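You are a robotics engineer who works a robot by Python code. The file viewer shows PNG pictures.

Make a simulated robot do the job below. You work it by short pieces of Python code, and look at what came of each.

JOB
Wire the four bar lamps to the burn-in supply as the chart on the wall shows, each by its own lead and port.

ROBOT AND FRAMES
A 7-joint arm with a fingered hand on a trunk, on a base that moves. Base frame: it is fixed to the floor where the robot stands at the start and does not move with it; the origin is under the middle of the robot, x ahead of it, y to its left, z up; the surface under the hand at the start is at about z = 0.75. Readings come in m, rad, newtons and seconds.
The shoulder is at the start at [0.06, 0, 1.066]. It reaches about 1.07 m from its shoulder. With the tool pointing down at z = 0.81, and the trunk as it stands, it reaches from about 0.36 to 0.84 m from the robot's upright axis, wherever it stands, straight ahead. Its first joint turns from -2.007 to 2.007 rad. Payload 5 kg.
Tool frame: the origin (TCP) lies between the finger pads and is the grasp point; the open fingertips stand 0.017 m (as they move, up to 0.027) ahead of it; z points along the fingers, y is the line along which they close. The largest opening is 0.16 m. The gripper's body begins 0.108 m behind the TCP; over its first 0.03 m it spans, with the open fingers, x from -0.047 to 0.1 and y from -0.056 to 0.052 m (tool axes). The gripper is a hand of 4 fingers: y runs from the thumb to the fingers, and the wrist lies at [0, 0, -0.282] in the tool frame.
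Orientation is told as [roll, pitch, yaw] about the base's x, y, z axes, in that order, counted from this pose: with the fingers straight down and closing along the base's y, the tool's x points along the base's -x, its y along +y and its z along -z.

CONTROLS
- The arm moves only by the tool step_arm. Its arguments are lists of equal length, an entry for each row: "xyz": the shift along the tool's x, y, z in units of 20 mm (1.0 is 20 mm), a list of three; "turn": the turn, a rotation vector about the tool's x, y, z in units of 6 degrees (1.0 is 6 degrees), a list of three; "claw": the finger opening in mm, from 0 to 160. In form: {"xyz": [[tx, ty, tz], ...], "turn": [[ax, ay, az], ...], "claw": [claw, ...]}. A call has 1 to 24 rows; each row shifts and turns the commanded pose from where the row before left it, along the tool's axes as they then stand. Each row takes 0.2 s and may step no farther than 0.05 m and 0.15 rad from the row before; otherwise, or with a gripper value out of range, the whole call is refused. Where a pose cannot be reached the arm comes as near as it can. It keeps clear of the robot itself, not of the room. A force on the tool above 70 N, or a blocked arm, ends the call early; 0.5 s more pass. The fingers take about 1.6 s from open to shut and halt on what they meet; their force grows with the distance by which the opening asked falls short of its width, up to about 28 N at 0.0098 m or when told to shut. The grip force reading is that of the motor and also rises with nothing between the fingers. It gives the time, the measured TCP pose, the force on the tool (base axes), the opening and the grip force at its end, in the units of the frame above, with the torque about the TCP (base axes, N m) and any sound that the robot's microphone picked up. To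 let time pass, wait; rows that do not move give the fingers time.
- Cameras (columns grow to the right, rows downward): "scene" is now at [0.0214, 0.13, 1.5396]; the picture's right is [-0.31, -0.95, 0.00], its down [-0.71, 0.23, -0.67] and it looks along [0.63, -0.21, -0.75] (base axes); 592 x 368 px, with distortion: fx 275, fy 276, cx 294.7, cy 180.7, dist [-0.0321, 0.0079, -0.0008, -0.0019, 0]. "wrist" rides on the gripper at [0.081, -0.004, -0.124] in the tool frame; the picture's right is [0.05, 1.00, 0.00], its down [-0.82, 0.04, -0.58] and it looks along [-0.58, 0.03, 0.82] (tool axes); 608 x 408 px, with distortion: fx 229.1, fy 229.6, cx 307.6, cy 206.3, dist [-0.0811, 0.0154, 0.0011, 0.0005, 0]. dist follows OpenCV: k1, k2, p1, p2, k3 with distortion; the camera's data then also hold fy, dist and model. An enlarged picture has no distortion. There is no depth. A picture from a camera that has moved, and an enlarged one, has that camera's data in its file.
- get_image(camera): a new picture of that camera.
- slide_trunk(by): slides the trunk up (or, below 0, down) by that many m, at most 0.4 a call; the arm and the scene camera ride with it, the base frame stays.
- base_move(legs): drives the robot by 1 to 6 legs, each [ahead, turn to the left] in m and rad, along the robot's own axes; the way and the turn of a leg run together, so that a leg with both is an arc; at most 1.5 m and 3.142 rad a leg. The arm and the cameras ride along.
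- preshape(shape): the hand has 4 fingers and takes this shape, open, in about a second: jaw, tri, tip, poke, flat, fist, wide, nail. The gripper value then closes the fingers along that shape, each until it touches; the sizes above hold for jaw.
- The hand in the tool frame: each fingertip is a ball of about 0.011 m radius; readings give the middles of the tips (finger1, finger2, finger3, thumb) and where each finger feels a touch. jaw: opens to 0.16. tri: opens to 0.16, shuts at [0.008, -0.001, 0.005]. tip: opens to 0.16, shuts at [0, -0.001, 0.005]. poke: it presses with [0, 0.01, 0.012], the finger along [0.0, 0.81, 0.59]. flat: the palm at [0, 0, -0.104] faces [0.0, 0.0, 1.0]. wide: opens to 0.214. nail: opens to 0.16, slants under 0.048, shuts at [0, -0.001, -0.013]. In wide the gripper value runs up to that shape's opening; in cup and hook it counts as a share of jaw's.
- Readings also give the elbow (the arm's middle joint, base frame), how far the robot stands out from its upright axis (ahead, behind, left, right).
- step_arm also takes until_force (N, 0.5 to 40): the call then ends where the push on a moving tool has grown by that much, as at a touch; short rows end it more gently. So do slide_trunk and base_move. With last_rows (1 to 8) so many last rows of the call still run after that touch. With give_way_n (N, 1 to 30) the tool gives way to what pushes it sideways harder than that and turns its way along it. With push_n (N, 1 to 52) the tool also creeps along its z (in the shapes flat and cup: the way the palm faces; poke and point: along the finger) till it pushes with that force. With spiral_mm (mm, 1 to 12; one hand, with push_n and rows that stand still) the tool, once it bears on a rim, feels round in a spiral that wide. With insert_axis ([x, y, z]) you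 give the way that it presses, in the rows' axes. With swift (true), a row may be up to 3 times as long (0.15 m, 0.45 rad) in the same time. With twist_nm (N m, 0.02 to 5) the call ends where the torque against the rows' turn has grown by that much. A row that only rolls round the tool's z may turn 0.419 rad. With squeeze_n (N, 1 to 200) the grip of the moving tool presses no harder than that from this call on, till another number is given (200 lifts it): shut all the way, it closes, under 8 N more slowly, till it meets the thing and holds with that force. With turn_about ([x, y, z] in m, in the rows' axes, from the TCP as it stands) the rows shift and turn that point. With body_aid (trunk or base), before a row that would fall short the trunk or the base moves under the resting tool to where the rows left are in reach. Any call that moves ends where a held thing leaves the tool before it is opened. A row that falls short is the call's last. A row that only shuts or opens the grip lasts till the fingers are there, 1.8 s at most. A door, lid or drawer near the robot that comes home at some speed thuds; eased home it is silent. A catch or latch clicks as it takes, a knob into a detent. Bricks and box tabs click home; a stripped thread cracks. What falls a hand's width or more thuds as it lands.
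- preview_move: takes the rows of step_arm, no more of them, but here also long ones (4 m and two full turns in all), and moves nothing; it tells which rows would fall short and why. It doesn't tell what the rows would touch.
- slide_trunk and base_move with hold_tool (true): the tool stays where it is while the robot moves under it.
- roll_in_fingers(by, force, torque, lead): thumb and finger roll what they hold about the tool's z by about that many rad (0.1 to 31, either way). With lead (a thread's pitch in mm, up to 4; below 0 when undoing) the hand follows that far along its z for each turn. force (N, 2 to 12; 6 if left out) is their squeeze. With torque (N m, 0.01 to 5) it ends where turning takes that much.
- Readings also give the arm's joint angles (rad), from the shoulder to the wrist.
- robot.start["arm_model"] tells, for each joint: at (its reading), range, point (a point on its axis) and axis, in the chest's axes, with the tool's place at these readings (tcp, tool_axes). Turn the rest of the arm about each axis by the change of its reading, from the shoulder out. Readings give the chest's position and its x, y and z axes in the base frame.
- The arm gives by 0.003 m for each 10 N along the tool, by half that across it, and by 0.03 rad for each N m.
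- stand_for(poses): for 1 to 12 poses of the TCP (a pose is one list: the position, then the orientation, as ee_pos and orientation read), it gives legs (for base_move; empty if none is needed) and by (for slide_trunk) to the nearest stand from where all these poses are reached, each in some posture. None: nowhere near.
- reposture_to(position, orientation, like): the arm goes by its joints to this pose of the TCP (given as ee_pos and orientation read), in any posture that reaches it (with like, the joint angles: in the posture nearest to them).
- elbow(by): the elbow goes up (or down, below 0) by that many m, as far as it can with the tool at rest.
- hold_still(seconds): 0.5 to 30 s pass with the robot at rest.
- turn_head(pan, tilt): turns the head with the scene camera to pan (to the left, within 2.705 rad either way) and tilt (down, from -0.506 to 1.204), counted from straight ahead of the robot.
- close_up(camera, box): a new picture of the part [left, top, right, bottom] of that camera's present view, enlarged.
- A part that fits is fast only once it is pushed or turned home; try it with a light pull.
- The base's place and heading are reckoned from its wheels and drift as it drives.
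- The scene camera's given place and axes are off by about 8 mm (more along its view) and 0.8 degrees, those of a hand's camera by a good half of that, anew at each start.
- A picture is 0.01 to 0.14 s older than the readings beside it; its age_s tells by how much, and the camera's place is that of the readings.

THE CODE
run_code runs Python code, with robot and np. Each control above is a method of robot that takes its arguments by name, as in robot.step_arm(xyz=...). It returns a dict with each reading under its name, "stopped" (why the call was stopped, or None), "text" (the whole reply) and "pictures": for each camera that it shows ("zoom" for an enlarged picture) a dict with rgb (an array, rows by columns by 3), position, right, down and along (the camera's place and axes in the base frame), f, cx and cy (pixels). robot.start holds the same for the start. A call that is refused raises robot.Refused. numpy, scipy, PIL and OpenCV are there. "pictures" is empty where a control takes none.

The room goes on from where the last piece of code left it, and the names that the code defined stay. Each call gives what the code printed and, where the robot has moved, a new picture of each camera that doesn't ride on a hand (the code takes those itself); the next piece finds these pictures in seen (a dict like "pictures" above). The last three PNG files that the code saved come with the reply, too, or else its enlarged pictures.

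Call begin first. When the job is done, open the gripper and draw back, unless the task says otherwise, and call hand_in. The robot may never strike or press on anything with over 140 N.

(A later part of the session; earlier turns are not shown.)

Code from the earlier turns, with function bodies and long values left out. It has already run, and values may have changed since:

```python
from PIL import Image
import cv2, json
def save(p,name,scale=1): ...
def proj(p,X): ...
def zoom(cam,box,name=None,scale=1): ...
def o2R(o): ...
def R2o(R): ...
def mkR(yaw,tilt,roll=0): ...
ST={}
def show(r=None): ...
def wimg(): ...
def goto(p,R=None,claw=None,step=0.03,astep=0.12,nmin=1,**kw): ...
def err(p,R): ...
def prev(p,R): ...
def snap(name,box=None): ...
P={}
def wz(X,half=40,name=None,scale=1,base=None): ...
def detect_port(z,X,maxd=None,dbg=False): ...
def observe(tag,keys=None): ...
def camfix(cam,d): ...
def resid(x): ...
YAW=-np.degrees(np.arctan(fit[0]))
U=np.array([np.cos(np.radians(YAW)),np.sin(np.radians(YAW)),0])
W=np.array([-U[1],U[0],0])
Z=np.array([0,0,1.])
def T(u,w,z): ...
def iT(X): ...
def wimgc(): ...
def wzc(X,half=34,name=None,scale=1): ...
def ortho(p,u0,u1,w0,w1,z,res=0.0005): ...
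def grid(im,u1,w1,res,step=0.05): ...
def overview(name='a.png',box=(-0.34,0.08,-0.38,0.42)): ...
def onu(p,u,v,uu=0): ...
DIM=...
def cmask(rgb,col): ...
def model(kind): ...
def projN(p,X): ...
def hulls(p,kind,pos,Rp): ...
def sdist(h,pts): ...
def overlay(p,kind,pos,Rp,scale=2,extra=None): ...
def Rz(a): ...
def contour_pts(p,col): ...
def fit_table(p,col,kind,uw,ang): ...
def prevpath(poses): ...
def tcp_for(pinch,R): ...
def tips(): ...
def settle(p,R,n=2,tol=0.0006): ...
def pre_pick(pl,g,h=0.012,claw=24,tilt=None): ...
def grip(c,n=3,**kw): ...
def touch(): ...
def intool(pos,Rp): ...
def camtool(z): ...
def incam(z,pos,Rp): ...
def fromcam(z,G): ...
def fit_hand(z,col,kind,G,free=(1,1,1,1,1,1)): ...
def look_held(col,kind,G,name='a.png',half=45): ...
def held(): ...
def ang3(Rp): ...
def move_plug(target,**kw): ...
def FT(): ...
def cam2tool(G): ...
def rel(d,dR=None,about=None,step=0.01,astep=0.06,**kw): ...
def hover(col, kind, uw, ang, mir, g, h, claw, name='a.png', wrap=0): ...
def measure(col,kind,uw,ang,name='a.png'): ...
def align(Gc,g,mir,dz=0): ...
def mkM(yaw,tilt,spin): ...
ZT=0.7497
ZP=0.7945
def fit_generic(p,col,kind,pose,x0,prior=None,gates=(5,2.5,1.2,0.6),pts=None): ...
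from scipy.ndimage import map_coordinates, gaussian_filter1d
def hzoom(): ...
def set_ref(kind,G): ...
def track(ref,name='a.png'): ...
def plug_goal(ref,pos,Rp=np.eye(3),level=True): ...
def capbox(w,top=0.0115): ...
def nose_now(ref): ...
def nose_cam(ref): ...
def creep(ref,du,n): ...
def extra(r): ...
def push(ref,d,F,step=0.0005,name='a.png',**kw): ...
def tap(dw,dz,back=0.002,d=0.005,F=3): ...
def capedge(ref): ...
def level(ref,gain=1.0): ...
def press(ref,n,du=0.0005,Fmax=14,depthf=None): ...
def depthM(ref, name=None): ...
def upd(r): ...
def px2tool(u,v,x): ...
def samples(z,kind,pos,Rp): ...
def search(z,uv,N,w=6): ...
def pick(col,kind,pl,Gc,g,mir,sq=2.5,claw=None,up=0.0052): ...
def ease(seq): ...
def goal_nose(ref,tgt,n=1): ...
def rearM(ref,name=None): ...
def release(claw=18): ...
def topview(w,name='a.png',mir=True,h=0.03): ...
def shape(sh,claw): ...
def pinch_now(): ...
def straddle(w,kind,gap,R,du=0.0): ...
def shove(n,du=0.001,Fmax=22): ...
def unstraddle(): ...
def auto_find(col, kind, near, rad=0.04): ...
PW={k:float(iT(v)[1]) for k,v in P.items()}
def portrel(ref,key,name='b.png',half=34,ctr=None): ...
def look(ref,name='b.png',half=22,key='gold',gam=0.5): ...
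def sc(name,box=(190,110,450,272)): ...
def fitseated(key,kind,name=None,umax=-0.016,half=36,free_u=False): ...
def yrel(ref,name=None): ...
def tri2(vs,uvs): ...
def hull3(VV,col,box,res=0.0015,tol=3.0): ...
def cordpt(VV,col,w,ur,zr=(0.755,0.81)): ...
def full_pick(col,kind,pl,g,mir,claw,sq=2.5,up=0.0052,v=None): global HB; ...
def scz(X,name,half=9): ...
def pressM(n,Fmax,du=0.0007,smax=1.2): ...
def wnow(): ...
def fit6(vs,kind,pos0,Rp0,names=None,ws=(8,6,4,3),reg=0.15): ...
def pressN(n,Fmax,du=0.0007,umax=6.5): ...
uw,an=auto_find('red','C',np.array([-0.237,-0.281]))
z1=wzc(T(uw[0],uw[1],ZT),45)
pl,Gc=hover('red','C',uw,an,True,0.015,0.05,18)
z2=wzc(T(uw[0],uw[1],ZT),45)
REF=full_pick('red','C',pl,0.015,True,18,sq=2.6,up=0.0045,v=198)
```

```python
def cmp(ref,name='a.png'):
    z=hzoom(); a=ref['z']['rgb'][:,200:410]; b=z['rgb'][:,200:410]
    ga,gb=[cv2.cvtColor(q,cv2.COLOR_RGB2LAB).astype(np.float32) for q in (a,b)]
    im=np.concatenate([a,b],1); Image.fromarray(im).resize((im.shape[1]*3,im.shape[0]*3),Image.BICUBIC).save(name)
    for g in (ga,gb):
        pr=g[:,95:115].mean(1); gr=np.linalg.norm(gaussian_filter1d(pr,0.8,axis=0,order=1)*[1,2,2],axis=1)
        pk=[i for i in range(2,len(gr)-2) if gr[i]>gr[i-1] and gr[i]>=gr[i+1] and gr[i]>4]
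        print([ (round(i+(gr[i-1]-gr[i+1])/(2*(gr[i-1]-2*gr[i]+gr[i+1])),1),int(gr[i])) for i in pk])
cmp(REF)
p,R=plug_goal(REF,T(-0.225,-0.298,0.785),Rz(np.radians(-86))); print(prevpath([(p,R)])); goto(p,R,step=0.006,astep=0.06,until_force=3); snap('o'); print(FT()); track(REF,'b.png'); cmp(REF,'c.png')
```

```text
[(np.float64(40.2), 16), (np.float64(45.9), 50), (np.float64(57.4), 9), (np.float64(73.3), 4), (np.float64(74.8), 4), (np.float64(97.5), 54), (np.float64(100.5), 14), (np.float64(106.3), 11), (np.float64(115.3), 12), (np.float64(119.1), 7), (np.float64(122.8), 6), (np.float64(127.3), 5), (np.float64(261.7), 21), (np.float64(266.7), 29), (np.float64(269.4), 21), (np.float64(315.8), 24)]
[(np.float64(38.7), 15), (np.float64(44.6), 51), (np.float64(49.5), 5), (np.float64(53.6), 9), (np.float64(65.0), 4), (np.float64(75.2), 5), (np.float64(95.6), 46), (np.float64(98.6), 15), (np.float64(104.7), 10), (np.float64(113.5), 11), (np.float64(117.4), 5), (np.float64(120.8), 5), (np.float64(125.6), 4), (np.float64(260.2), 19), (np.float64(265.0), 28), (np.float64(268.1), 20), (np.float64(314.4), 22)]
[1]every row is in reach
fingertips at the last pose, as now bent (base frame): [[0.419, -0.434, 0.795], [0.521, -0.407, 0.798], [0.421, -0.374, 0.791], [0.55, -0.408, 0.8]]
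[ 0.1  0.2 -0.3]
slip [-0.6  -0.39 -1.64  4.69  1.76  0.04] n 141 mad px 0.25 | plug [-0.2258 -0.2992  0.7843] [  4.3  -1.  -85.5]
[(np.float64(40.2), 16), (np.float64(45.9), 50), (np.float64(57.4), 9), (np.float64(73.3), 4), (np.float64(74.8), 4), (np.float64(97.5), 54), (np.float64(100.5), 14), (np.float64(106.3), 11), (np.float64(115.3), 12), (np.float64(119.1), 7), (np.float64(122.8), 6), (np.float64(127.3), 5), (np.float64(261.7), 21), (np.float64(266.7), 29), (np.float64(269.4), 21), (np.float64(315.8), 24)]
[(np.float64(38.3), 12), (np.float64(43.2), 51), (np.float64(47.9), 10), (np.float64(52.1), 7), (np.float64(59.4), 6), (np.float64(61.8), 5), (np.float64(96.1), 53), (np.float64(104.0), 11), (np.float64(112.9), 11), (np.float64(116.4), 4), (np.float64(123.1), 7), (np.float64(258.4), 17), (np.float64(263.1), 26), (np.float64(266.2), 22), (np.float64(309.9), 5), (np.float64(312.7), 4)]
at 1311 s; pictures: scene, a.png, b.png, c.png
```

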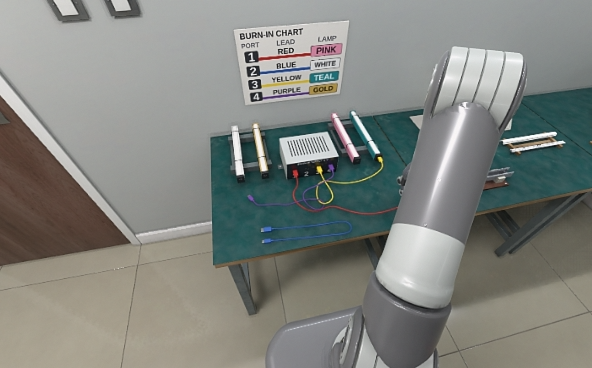

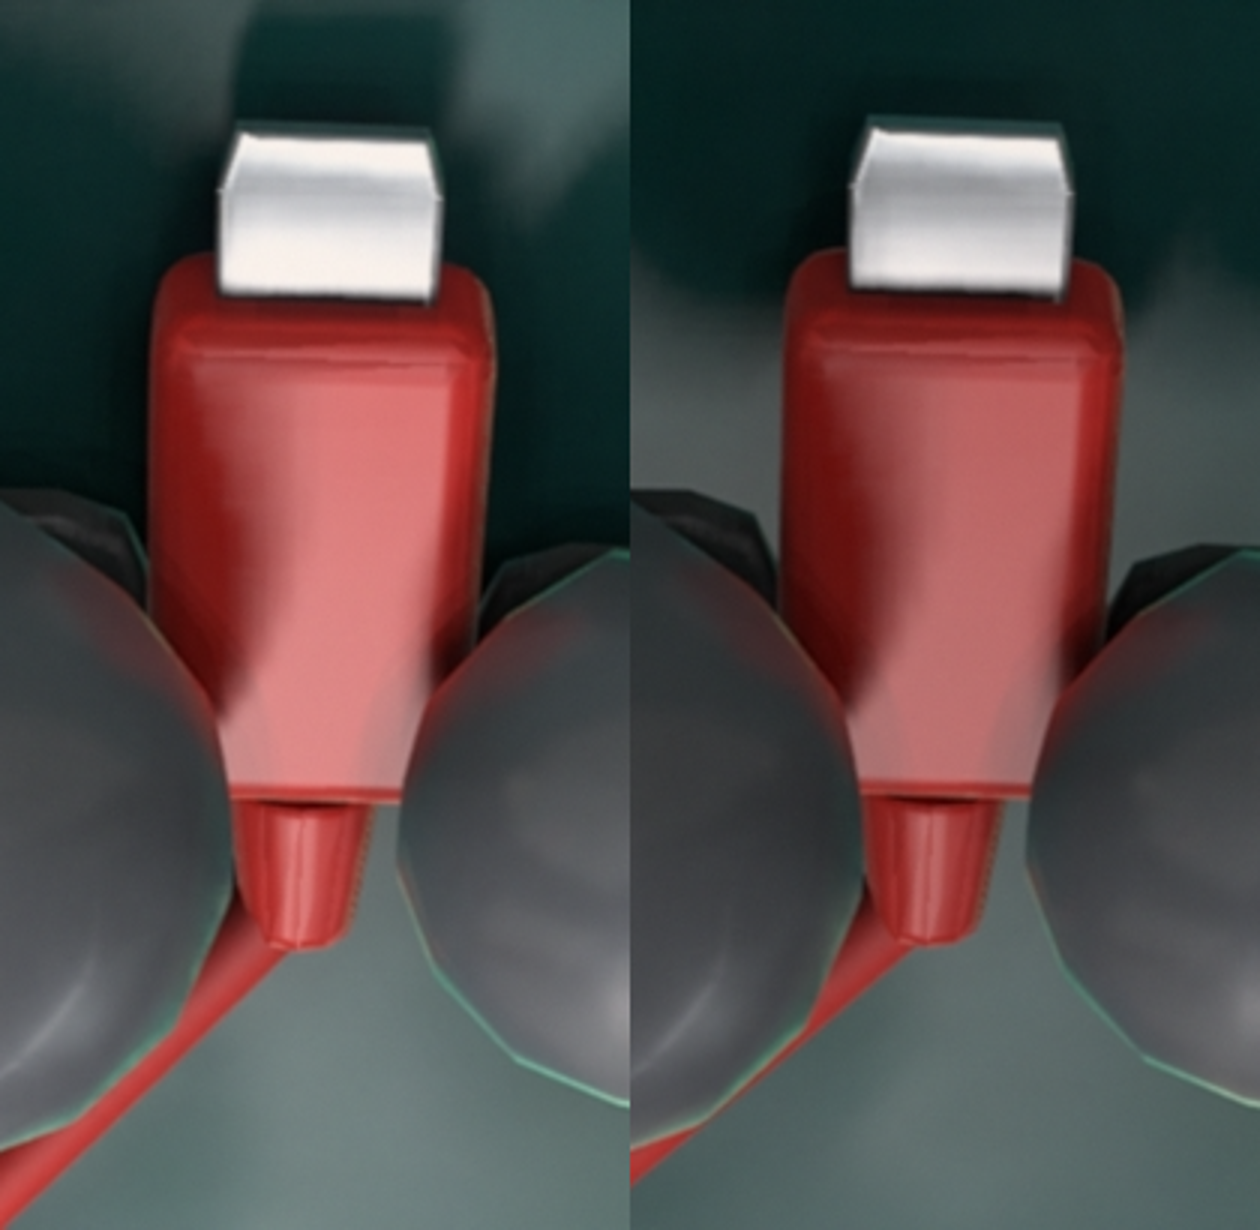

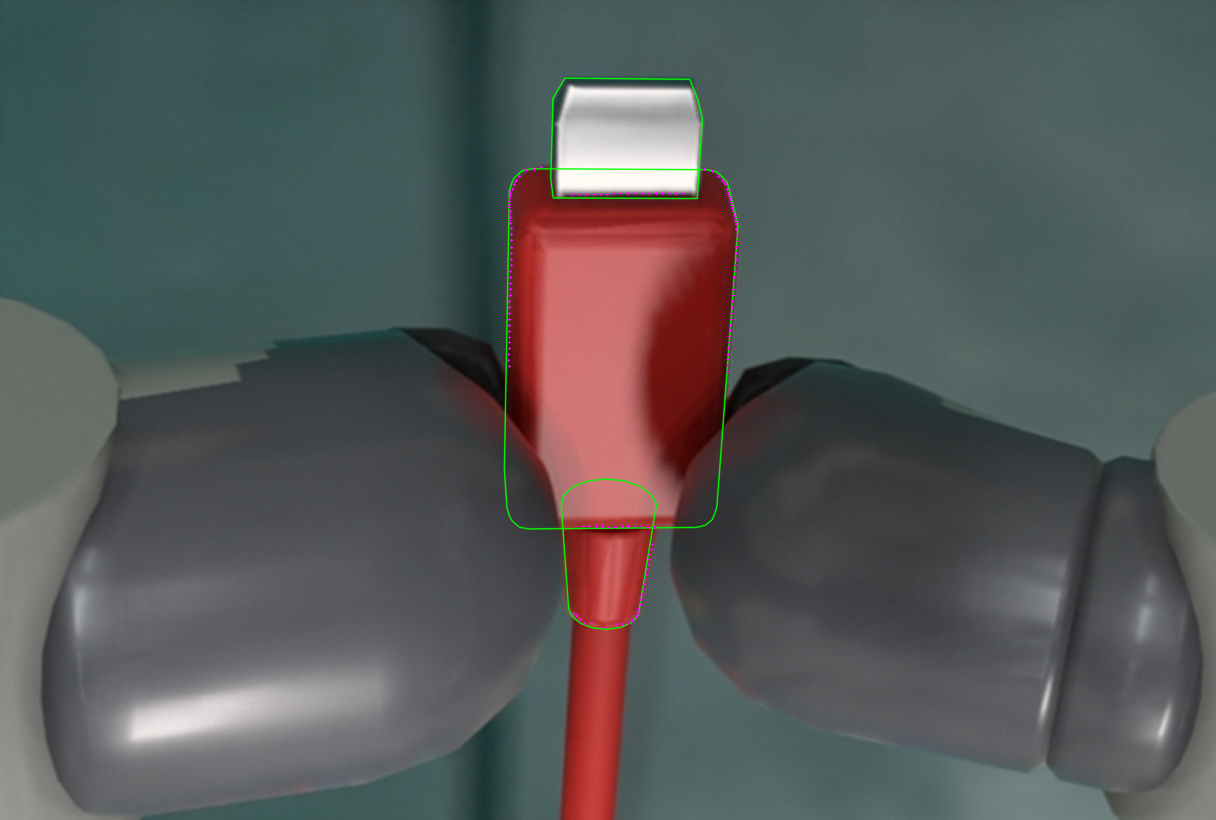

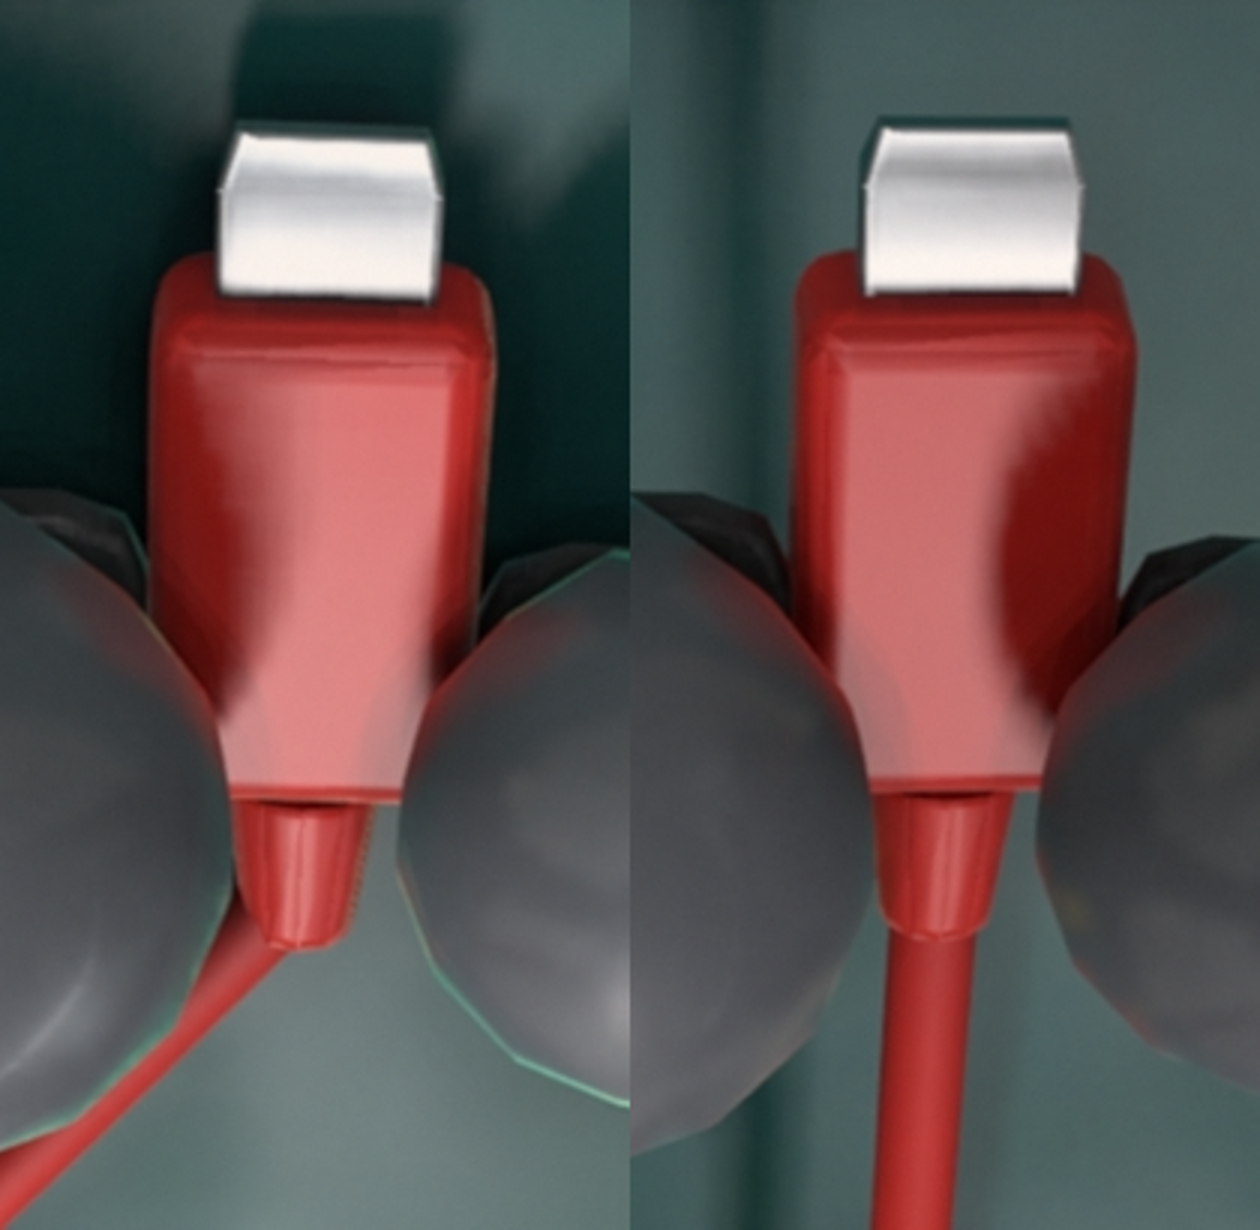

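```python
import inspect
show()
```

```text
t 1311.1 p [0.5326, -0.4086, 0.7862] o [ 0.7  2.5 88.5] F [-0.9, -0.4, 0.6] T [0.03, -0.04, -0.01] w 0.0058 gf 2.4 stop None
at 1311 s; pictures: none, as the robot has not moved
```

```python
print(tips())
z=wimg(); save(z,'a.png') if False else Image.fromarray(z['rgb']).resize((1216,816),Image.BICUBIC).save('a.png')
s=robot.get_image(camera='scene')['pictures']['scene']; Image.fromarray(s['rgb']).resize((1184,736),Image.BICUBIC).save('b.png')
```

```text
[[ 0.42001084 -0.43539757  0.79357238]
 [ 0.5204436  -0.40811378  0.7966621 ]
 [ 0.42152999 -0.37561746  0.79224196]
 [ 0.54789559 -0.40829829  0.80008466]]
at 1311 s; pictures: a.png, b.png
```

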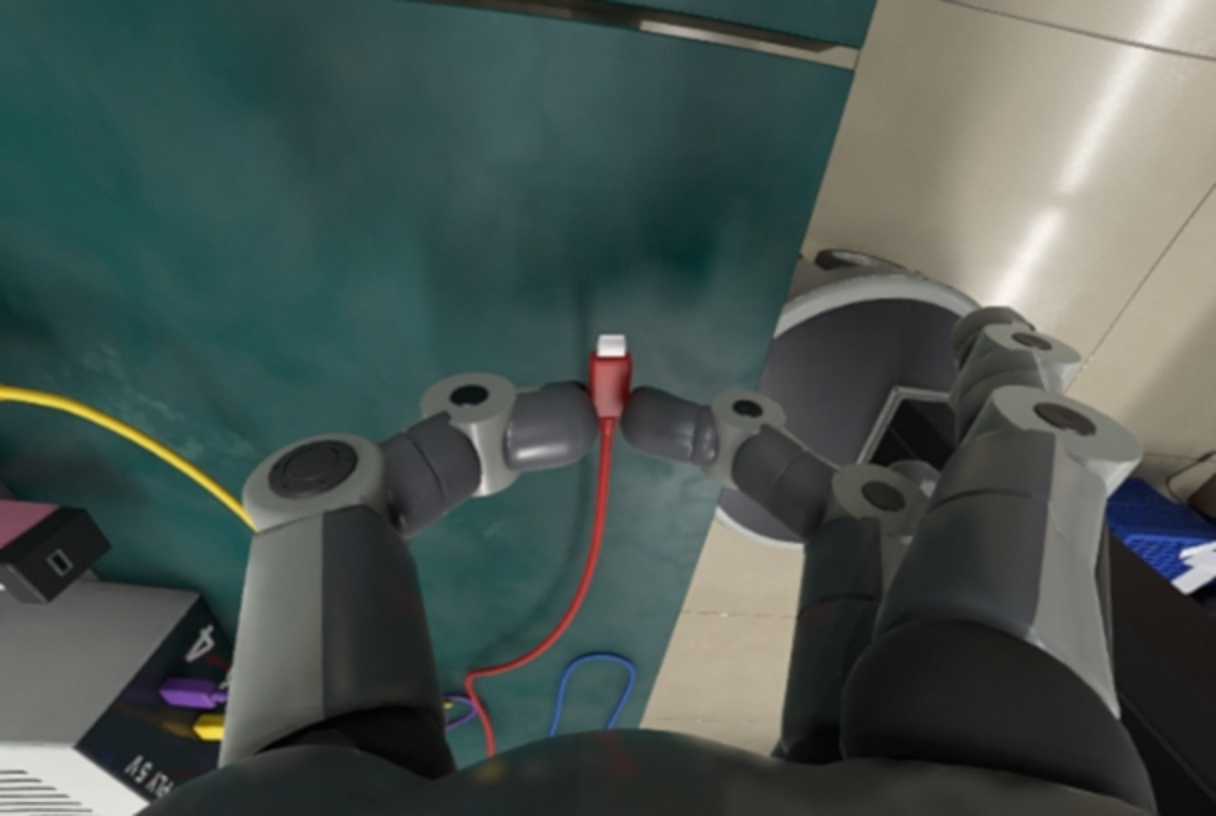

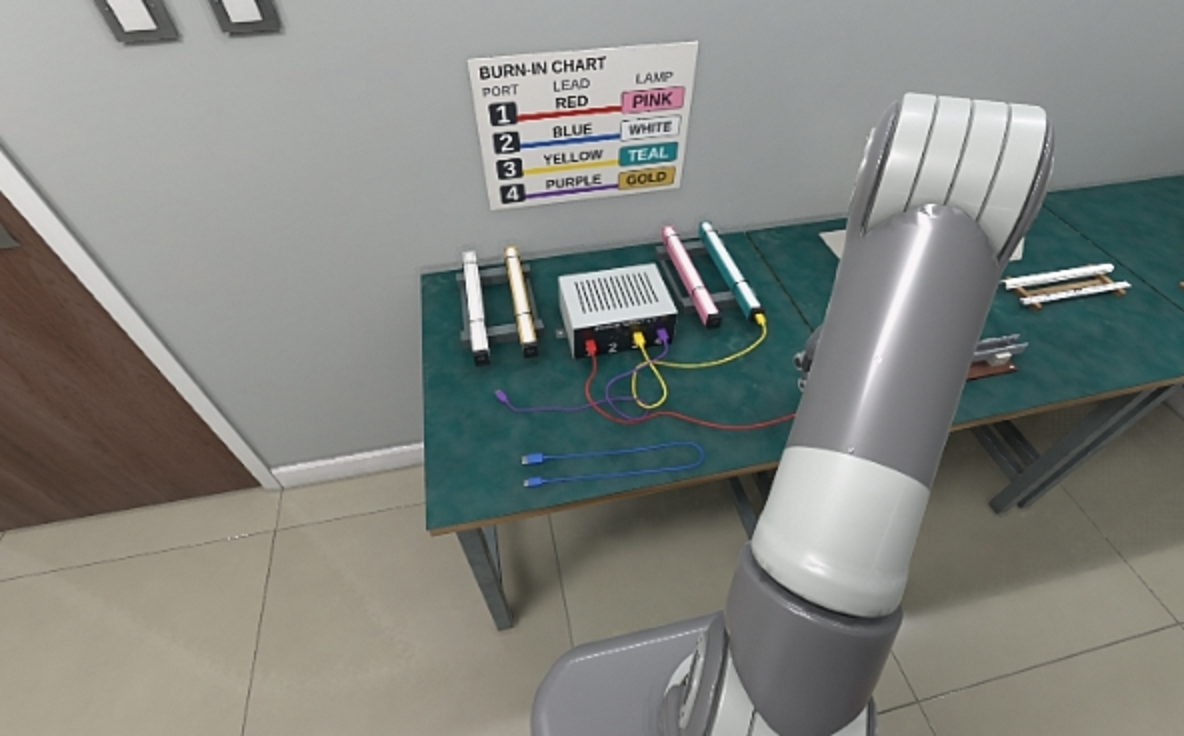

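```python
def G0ref():
    return {'G':REF['G0'],'kind':REF['kind']}
R0=G0ref()
for (u,w,z,h) in [(-0.19,-0.28,0.80,-55),(-0.14,-0.24,0.81,-25),(-0.085,-0.195,0.81,0)]:
    p,R=plug_goal(R0,T(u,w,z),Rz(np.radians(h)))
    r=goto(p,R,step=0.012,astep=0.08,until_force=5)
    snap('o'); show(); track(REF,'a.png')
    if r['stopped']: break
cmp(REF,'a.png'); print(ST['r']['fingertips'])
z=wimg(); Image.fromarray(z['rgb']).resize((1216,816),Image.BICUBIC).save('b.png')
```

```text
Traceback (most recent call last):
  File "code163", line 6, in <module>
    r=goto(p,R,step=0.012,astep=0.08,until_force=5)
  File "code4", line 16, in goto
    r=upd(robot.step_arm(xyz=xyz[i:i+24],turn=turn[i:i+24],claw=[CL['c']]*len(xyz[i:i+24]),**kw))
  File "code53", line 4, in upd
    ST['r']=r; ST['p']=np.array(r['ee_pos']); ST['R']=o2R(r['orientation'])
                                                      ~~~^^^^^^^^^^^^^^^^^^
  File "code3", line 3, in o2R
    def o2R(o): return Rot.from_euler('xyz',o).as_matrix()@R0
                       ~~~~~~~~~~~~~~~~~~~~~~~~~~~~~~~~~~~^~~
ValueError: matmul: Input operand 1 does not have enough dimensions (has 0, gufunc core with signature (n?,k),(k,m?)->(n?,m?) requires 1)
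at 1313 s; pictures: scene
```

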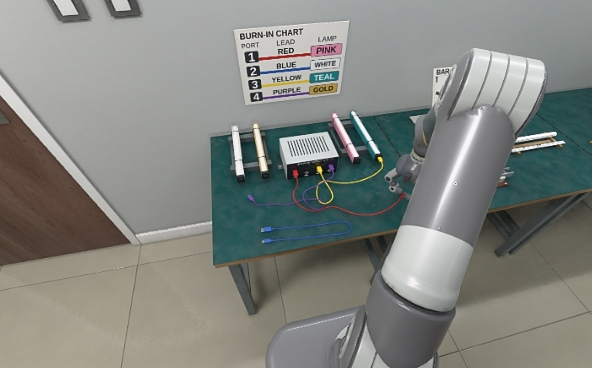

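```python
R0=np.diag([-1.,1.,-1.])
upd(robot.hold_still(seconds=0.5)); show(); print(ST['R'].round(3))
track(REF,'a.png')
RG=G0ref()
for (u,w,z,h) in [(-0.14,-0.24,0.81,-25),(-0.085,-0.195,0.81,0)]:
    p,R=plug_goal(RG,T(u,w,z),Rz(np.radians(h)))
    r=goto(p,R,step=0.012,astep=0.08,until_force=5)
    snap('o'); show(); track(REF,'a.png')
    if r['stopped']: break
cmp(REF,'a.png'); print(ST['r']['fingertips'])
z=wimg(); Image.fromarray(z['rgb']).resize((1216,816),Image.BICUBIC).save('b.png')
```

```text
t 1313.5 p [0.5605, -0.3952, 0.7985] o [  0.3   0.  118.4] F [0.5, 0.5, 0.8] T [0.04, -0.01, -0.01] w 0.0057 gf 2.2 stop None
[[ 0.476 -0.879 -0.004]
 [-0.879 -0.476 -0.002]
 [ 0.     0.005 -1.   ]]
slip [-0.47 -0.27 -1.38  3.96  1.06 -0.22] n 141 mad px 0.25 | plug [-0.1919 -0.2814  0.7978] [  4.    0.9 -55.8]
t 1316.7 p [0.6095, -0.3682, 0.8109] o [ 5.00e-01 -1.00e-01  1.49e+02] F [0.1, -0.3, -0.7] T [0.01, 0.01, 0.03] w 0.0055 gf 2.5 stop None
slip [-0.03 -0.21 -0.93  3.47  0.09  0.02] n 142 mad px 0.25 | plug [-0.1396 -0.2418  0.8109] [  3.2  -0.1 -24.8]
t 1320.2 p [0.6663, -0.335, 0.806] o [ 1.000e-01 -5.000e-01  1.739e+02] F [0.9, -0.5, -0.1] T [0.02, -0.03, 0.04] w 0.0043 gf 2.8 stop None
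slip [-0.63  0.4  -1.84  0.83  2.02 -0.26] n 139 mad px 0.26 | plug [-0.0855 -0.1953  0.805 ] [ 1.   2.2 -0.3]
[(np.float64(40.2), 16), (np.float64(45.9), 50), (np.float64(57.4), 9), (np.float64(73.3), 4), (np.float64(74.8), 4), (np.float64(97.5), 54), (np.float64(100.5), 14), (np.float64(106.3), 11), (np.float64(115.3), 12), (np.float64(119.1), 7), (np.float64(122.8), 6), (np.float64(127.3), 5), (np.float64(261.7), 21), (np.float64(266.7), 29), (np.float64(269.4), 21), (np.float64(315.8), 24)]
[(np.float64(40.4), 9), (np.float64(44.5), 10), (np.float64(57.1), 7), (np.float64(65.3), 4), (np.float64(91.3), 10), (np.float64(95.7), 12), (np.float64(101.5), 8), (np.float64(260.7), 19), (np.float64(263.3), 20), (np.float64(306.7), 6), (np.float64(309.6), 5)]
[[0.0301, 0.1119, -0.0046], [0.0004, 0.0118, -0.0114], [-0.0297, 0.112, -0.0059], [0.0, -0.0169, -0.0132]]
at 1320 s; pictures: scene, a.png, b.png
```

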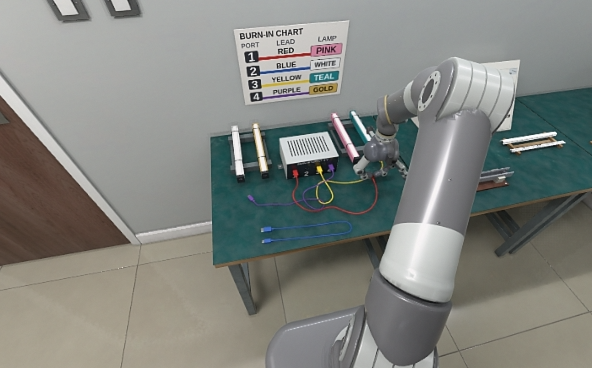

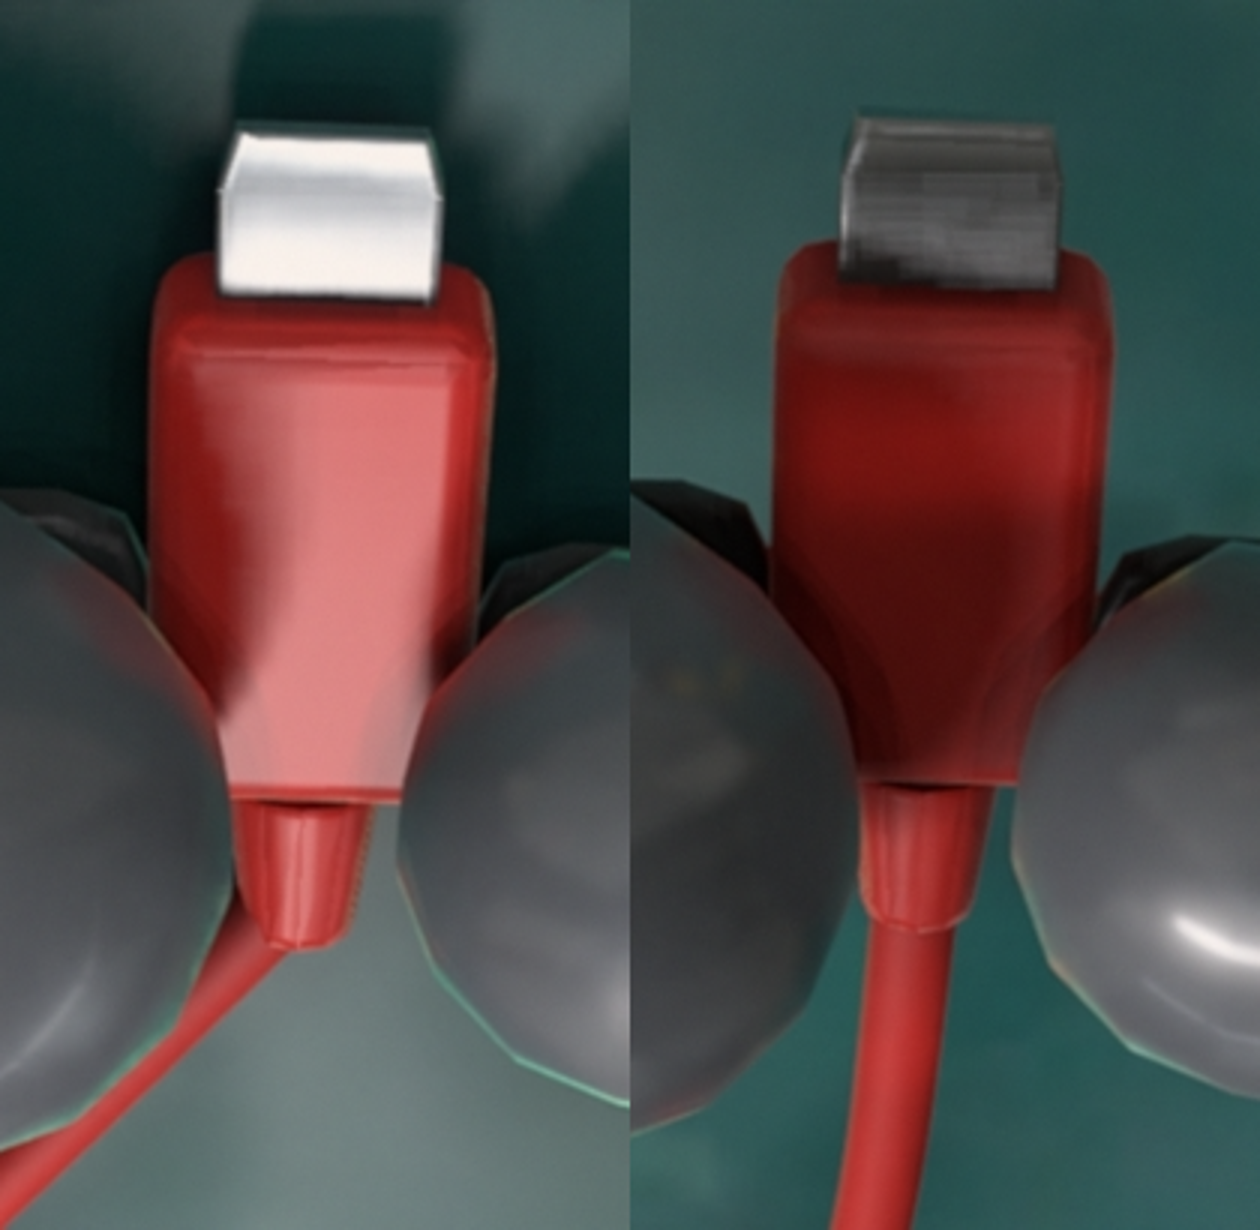

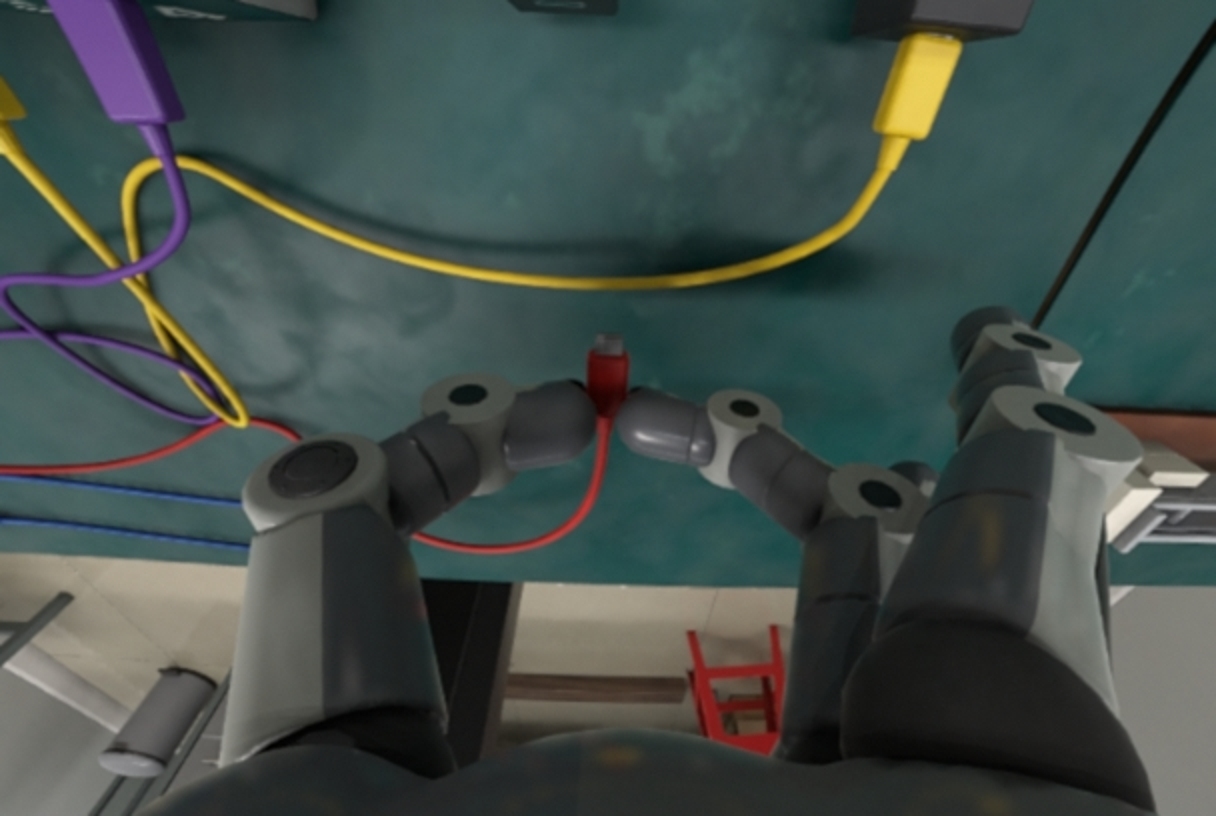

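```python
print(REF['x'], nose_now(REF), nose_now(RG))
p,R=plug_goal(RG,T(-0.035,PW['pink']-0.008,ZP+0.0005),np.eye(3))
r=goto(p,R,step=0.01,until_force=4); snap('o'); show()
p,R=plug_goal(RG,T(-0.0115,PW['pink']-0.008,ZP+0.0005),np.eye(3))
r=goto(p,R,step=0.004,until_force=3); snap('o'); show(); print(FT(),touch())
track(REF,None); print('G0',nose_now(RG),nose_cam(RG),'trk',nose_now(REF),nose_cam(REF))
z=wimg(); Image.fromarray(z['rgb']).resize((1216,816),Image.BICUBIC).save('a.png')
look(REF,'b.png',30,'pink'); scz(P['pink'],'c.png',12)
```

```text
[-0.62881408  0.3999749  -1.83625233  0.82817625  2.01679709 -0.26258863] [-0.08003125 -0.19401578  0.80385906] [-0.079376   -0.19433224  0.80648642]
t 1323.3 p [0.7175, -0.3341, 0.797] o [2.000e-01 1.000e-01 1.745e+02] F [-0.5, 0.4, 0.8] T [0.0, 0.04, 0.01] w 0.0043 gf 2.7 stop None
t 1325.5 p [0.7409, -0.3366, 0.796] o [  0.6  -0.2 173.9] F [-0.5, -0.6, 0.0] T [-0.04, 0.02, 0.02] w 0.0043 gf 2.4 stop None
[-0.1  0.  -0.6] ['touch: [-, [0.0005, 0.0047, -0.0014], -, [0.0014, -0.008, -0.0016]]']
slip [-0.65  0.33 -1.78  0.72  2.21 -0.29] n 137 mad px 0.24 | plug [-0.0126 -0.1886  0.7935] [ 0.3  2.1 -0.4]
G0 [-0.00501232 -0.18821433  0.79658649] [-0.00543463 -0.18881722  0.79597005] trk [-0.00567446 -0.18800013  0.79393261] [-0.00609006 -0.18861132  0.79331385]
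at 1326 s; pictures: scene, a.png, b.png, c.png
```

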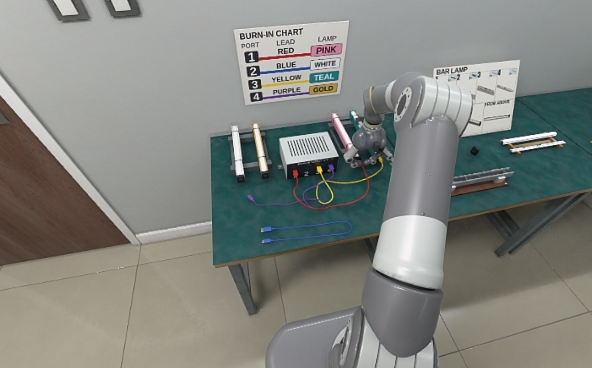

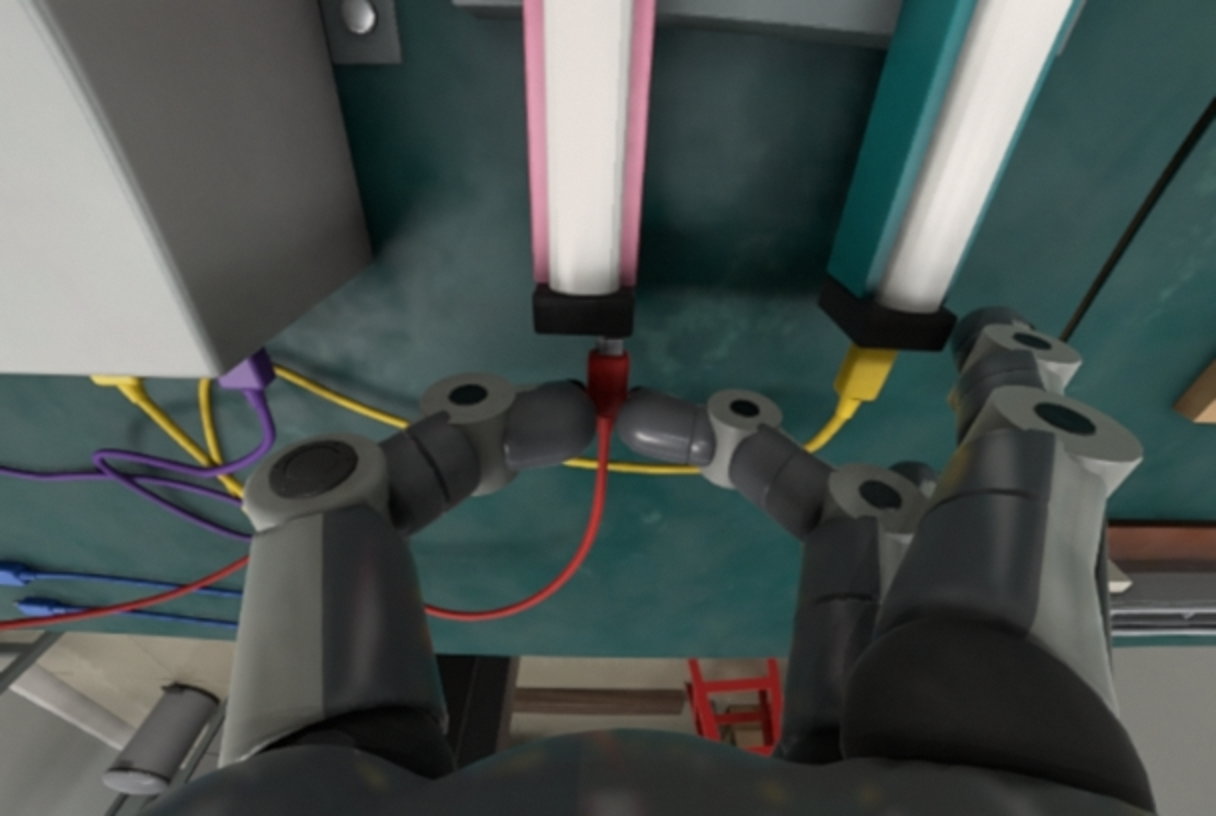

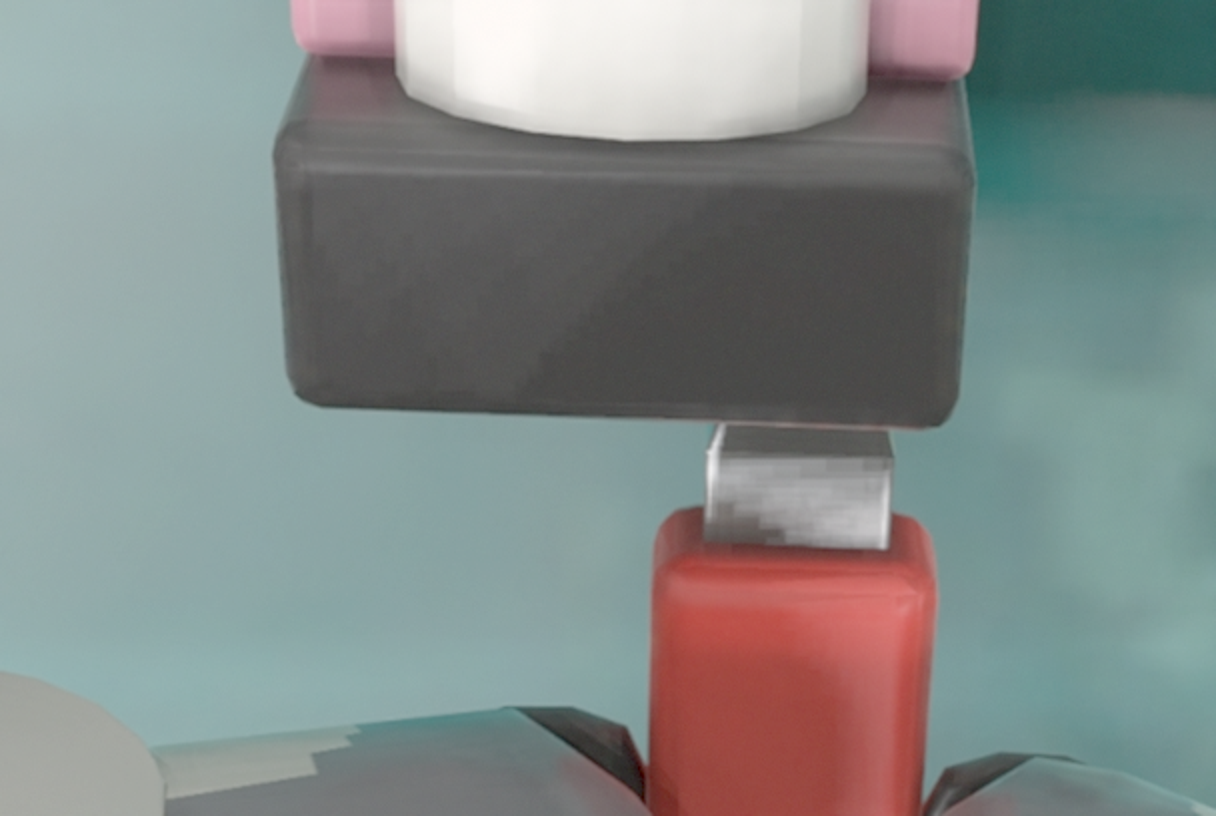

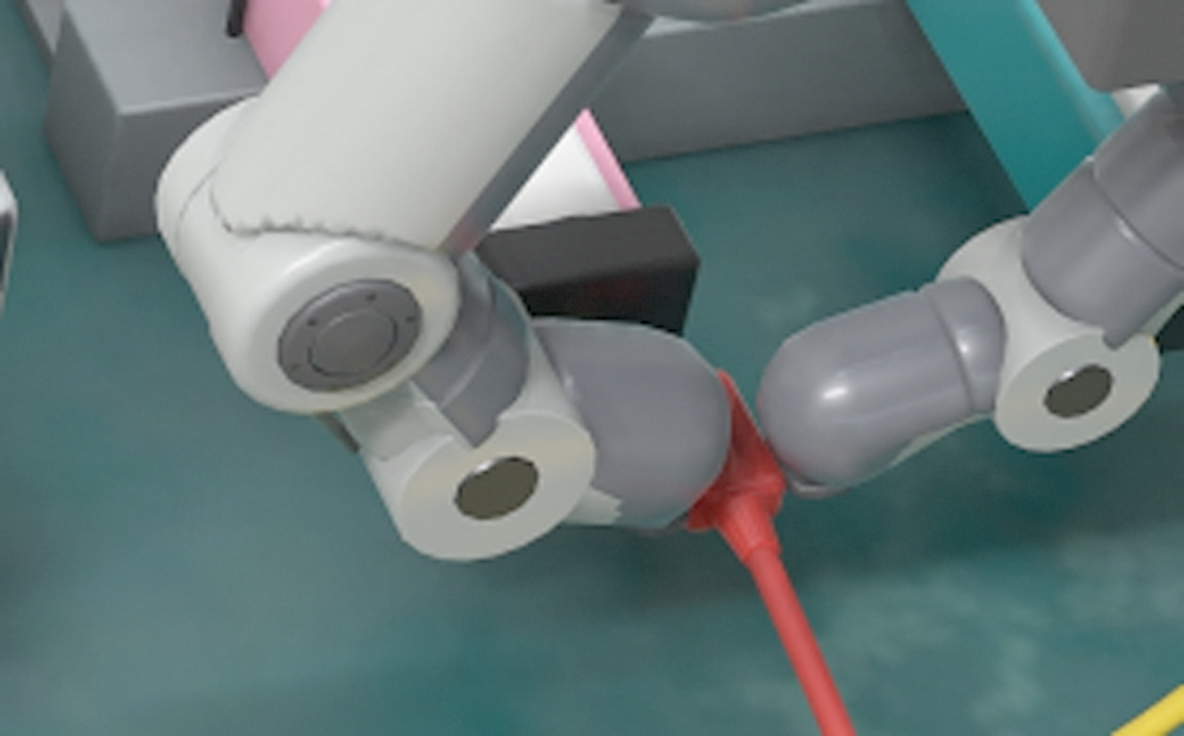

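```python
print(DIM)
s=robot.get_image(camera='scene')['pictures']['scene']; u,v=proj(s,P['pink']-U*0.018-W*0.008); half=14
zs=zoom('scene',[u-half*1.61,v-half,u+half*1.61,v+half]); print(zs['rgb'].shape,zs['f'])
Image.fromarray((255*(zs['rgb']/255.)**0.6).astype(np.uint8)).resize((1184,736),Image.BICUBIC).save('a.png')
zw=wzc(P['pink']-U*0.018-W*0.008,50); Image.fromarray((255*(zw['rgb']/255.)**0.6).astype(np.uint8)).resize((1216,816),Image.BICUBIC).save('b.png')
for nm,G in (('G0',REF['G0']),('G',REF['G'])):
    pos,Rp=fromcam(zw,G); print(nm,iT(pos), cam2tool(G)[0])
    for lab,X in (('rear top mid',pos-Rp[:,0]*0.022+Rp[:,2]*0.0035),('rear c',pos-Rp[:,0]*0.022),('boot end',pos-Rp[:,0]*0.032)):
        print(lab,(projN(zs,X[None])[0]+.5)*2,(projN(zw,X[None])[0]+.5)*2)
X=P['pink']-W*0.0135+Z*0.0115; print('corner',(projN(zs,X[None])[0]+.5)*2,(projN(zw,X[None])[0]+.5)*2)
```

```text
{'A': {'L': 0.026, 'W': 0.016, 'H': 0.008, 'nl': 0.009, 'nw': 0.012, 'nh': 0.0045}, 'C': {'L': 0.022, 'W': 0.013, 'H': 0.007, 'nl': 0.0065, 'nw': 0.0083, 'nh': 0.0026}}
(373, 592, 3) 3587.1
G0 [-0.0119346  -0.18880746  0.79595252] [ 0.01608786 -0.00141596 -0.00064776]
rear top mid [640.05506336 426.68485994] [609.02833929 614.01932681]
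rear c [635.62904525 443.63743609] [609.56006069 588.92322565]
boot end [660.95666951 493.08528663] [605.03179191 684.03816291]
G [-0.01258575 -0.18856856  0.79354658] [ 0.01543706 -0.00168435  0.00175516]
rear top mid [637.26905452 437.06072829] [605.15676425 607.60429624]
rear c [632.90454135 454.66771615] [605.16459938 584.20066174]
boot end [658.35480217 502.30816547] [600.21630339 681.19059076]
corner [596.42344937 227.45592033] [700.35377493 270.35696005]
at 1326 s; pictures: a.png, b.png
```

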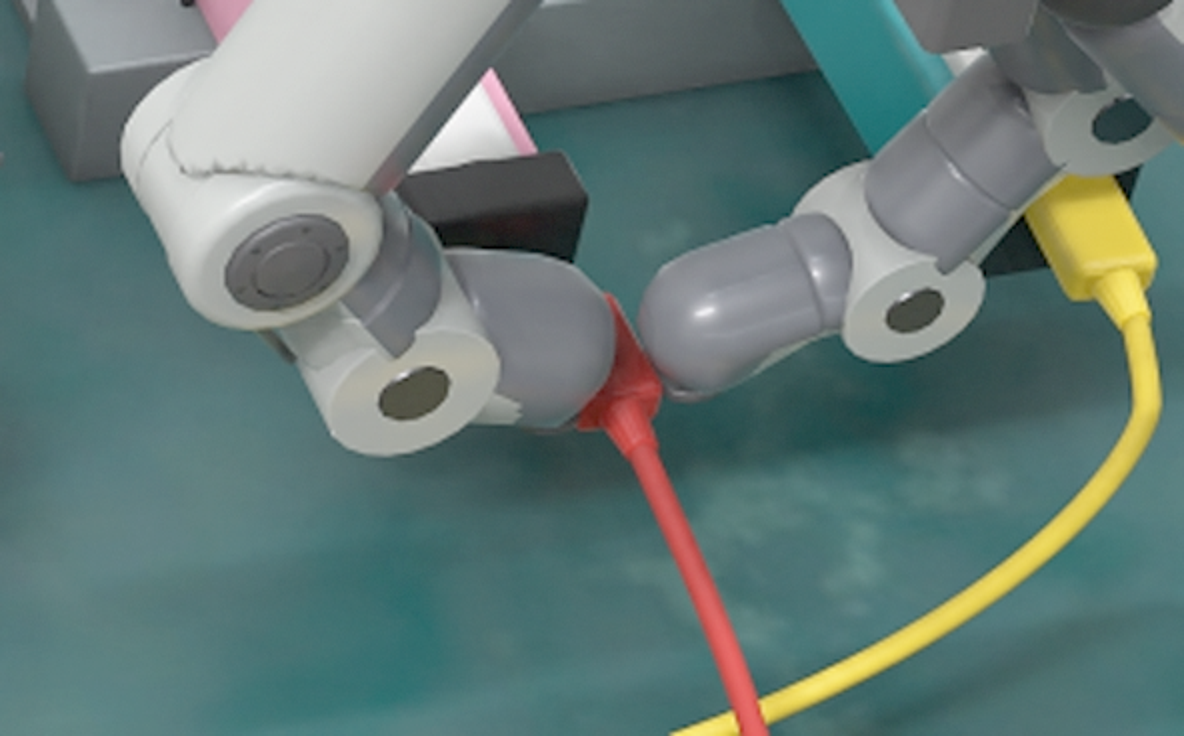

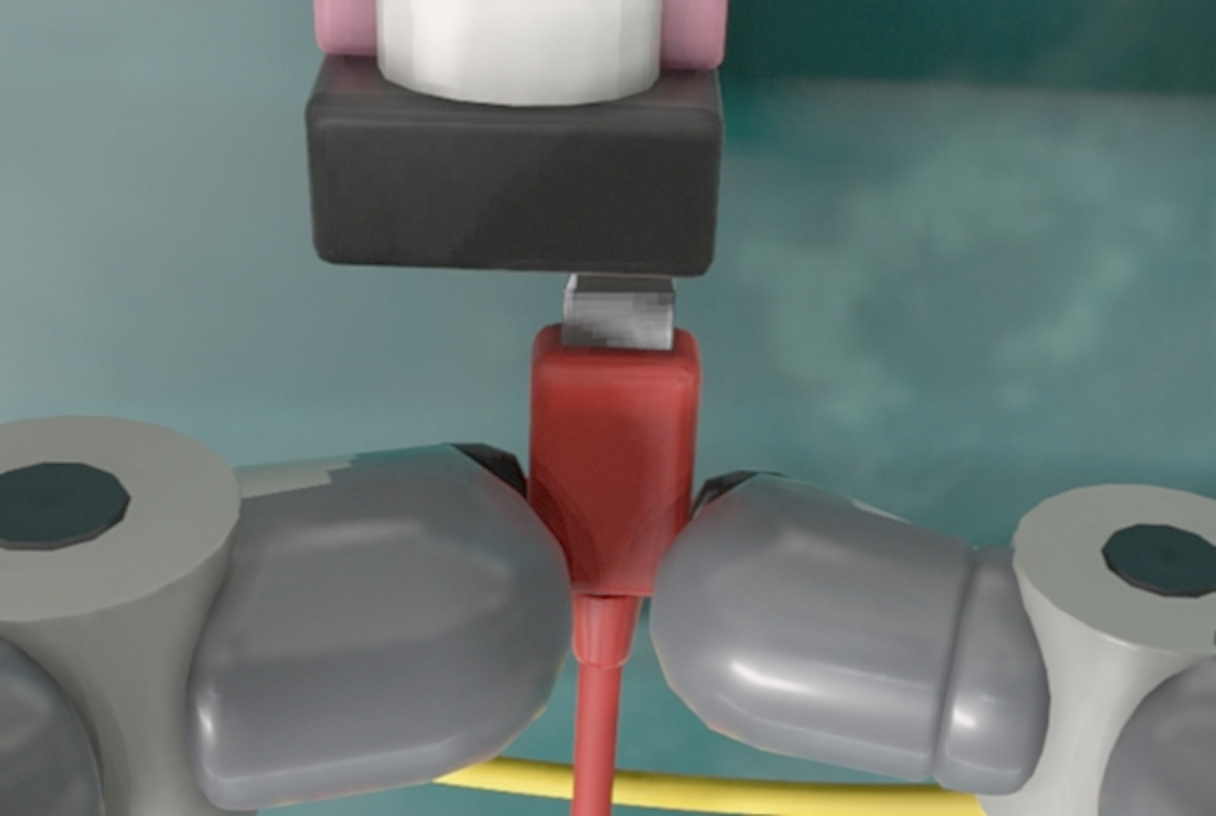

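```python
def crop(z,X,half=40,sc=10,marks=()):
    uv=projN(z,X[None])[0]; u0,v0=int(round(uv[0]-half)),int(round(uv[1]-half))
    im=Image.fromarray((255*(z['rgb']/255.)**0.7).astype(np.uint8)).crop((u0,v0,u0+2*half,v0+2*half)).resize((2*half*sc,2*half*sc),Image.BICUBIC)
    return np.array(im),(u0,v0)
def wire(z,pos,Rp,kind,off,org,sc,im,col):
    d=DIM[kind]; c=[pos+Rp@np.array([x,y*d['W']/2,zz*d['H']/2]) for x in (0,-d['L']) for y,zz in ((1,1),(1,-1),(-1,-1),(-1,1))]
    uv=(projN(z,np.array(c))+off-org+.5)*sc-.5
    for a,b in [(4,5),(5,6),(6,7),(7,4),(3,7),(0,4),(0,3),(1,5)]:
        cv2.line(im,tuple(uv[a].round().astype(int)),tuple(uv[b].round().astype(int)),col,1,cv2.LINE_AA)
u,v=proj(s,T(-0.018,-0.228,ZP)); half=11
zs=zoom('scene',[u-half*1.61,v-half,u+half*1.61,v+half])
Rw=Rz(np.radians(YAW)); off=np.array([-4,-14.])*14/11
py=P['teal']-U*0.0004; pr,Rr=fromcam(zw,REF['G0'])
i1,o1=crop(zs,py-U*0.018+Z*0.005,55,6); wire(zs,py,Rw,'C',off,np.array(o1),6,i1,(0,0,255))
i2,o2=crop(zs,pr-U*0.018+Z*0.005,55,6); wire(zs,pr,Rr,'C',off,np.array(o2),6,i2,(0,255,0))
Image.fromarray(np.concatenate([i2,i1],1)).save('a.png')
```

```text
at 1326 s; pictures: a.png
```

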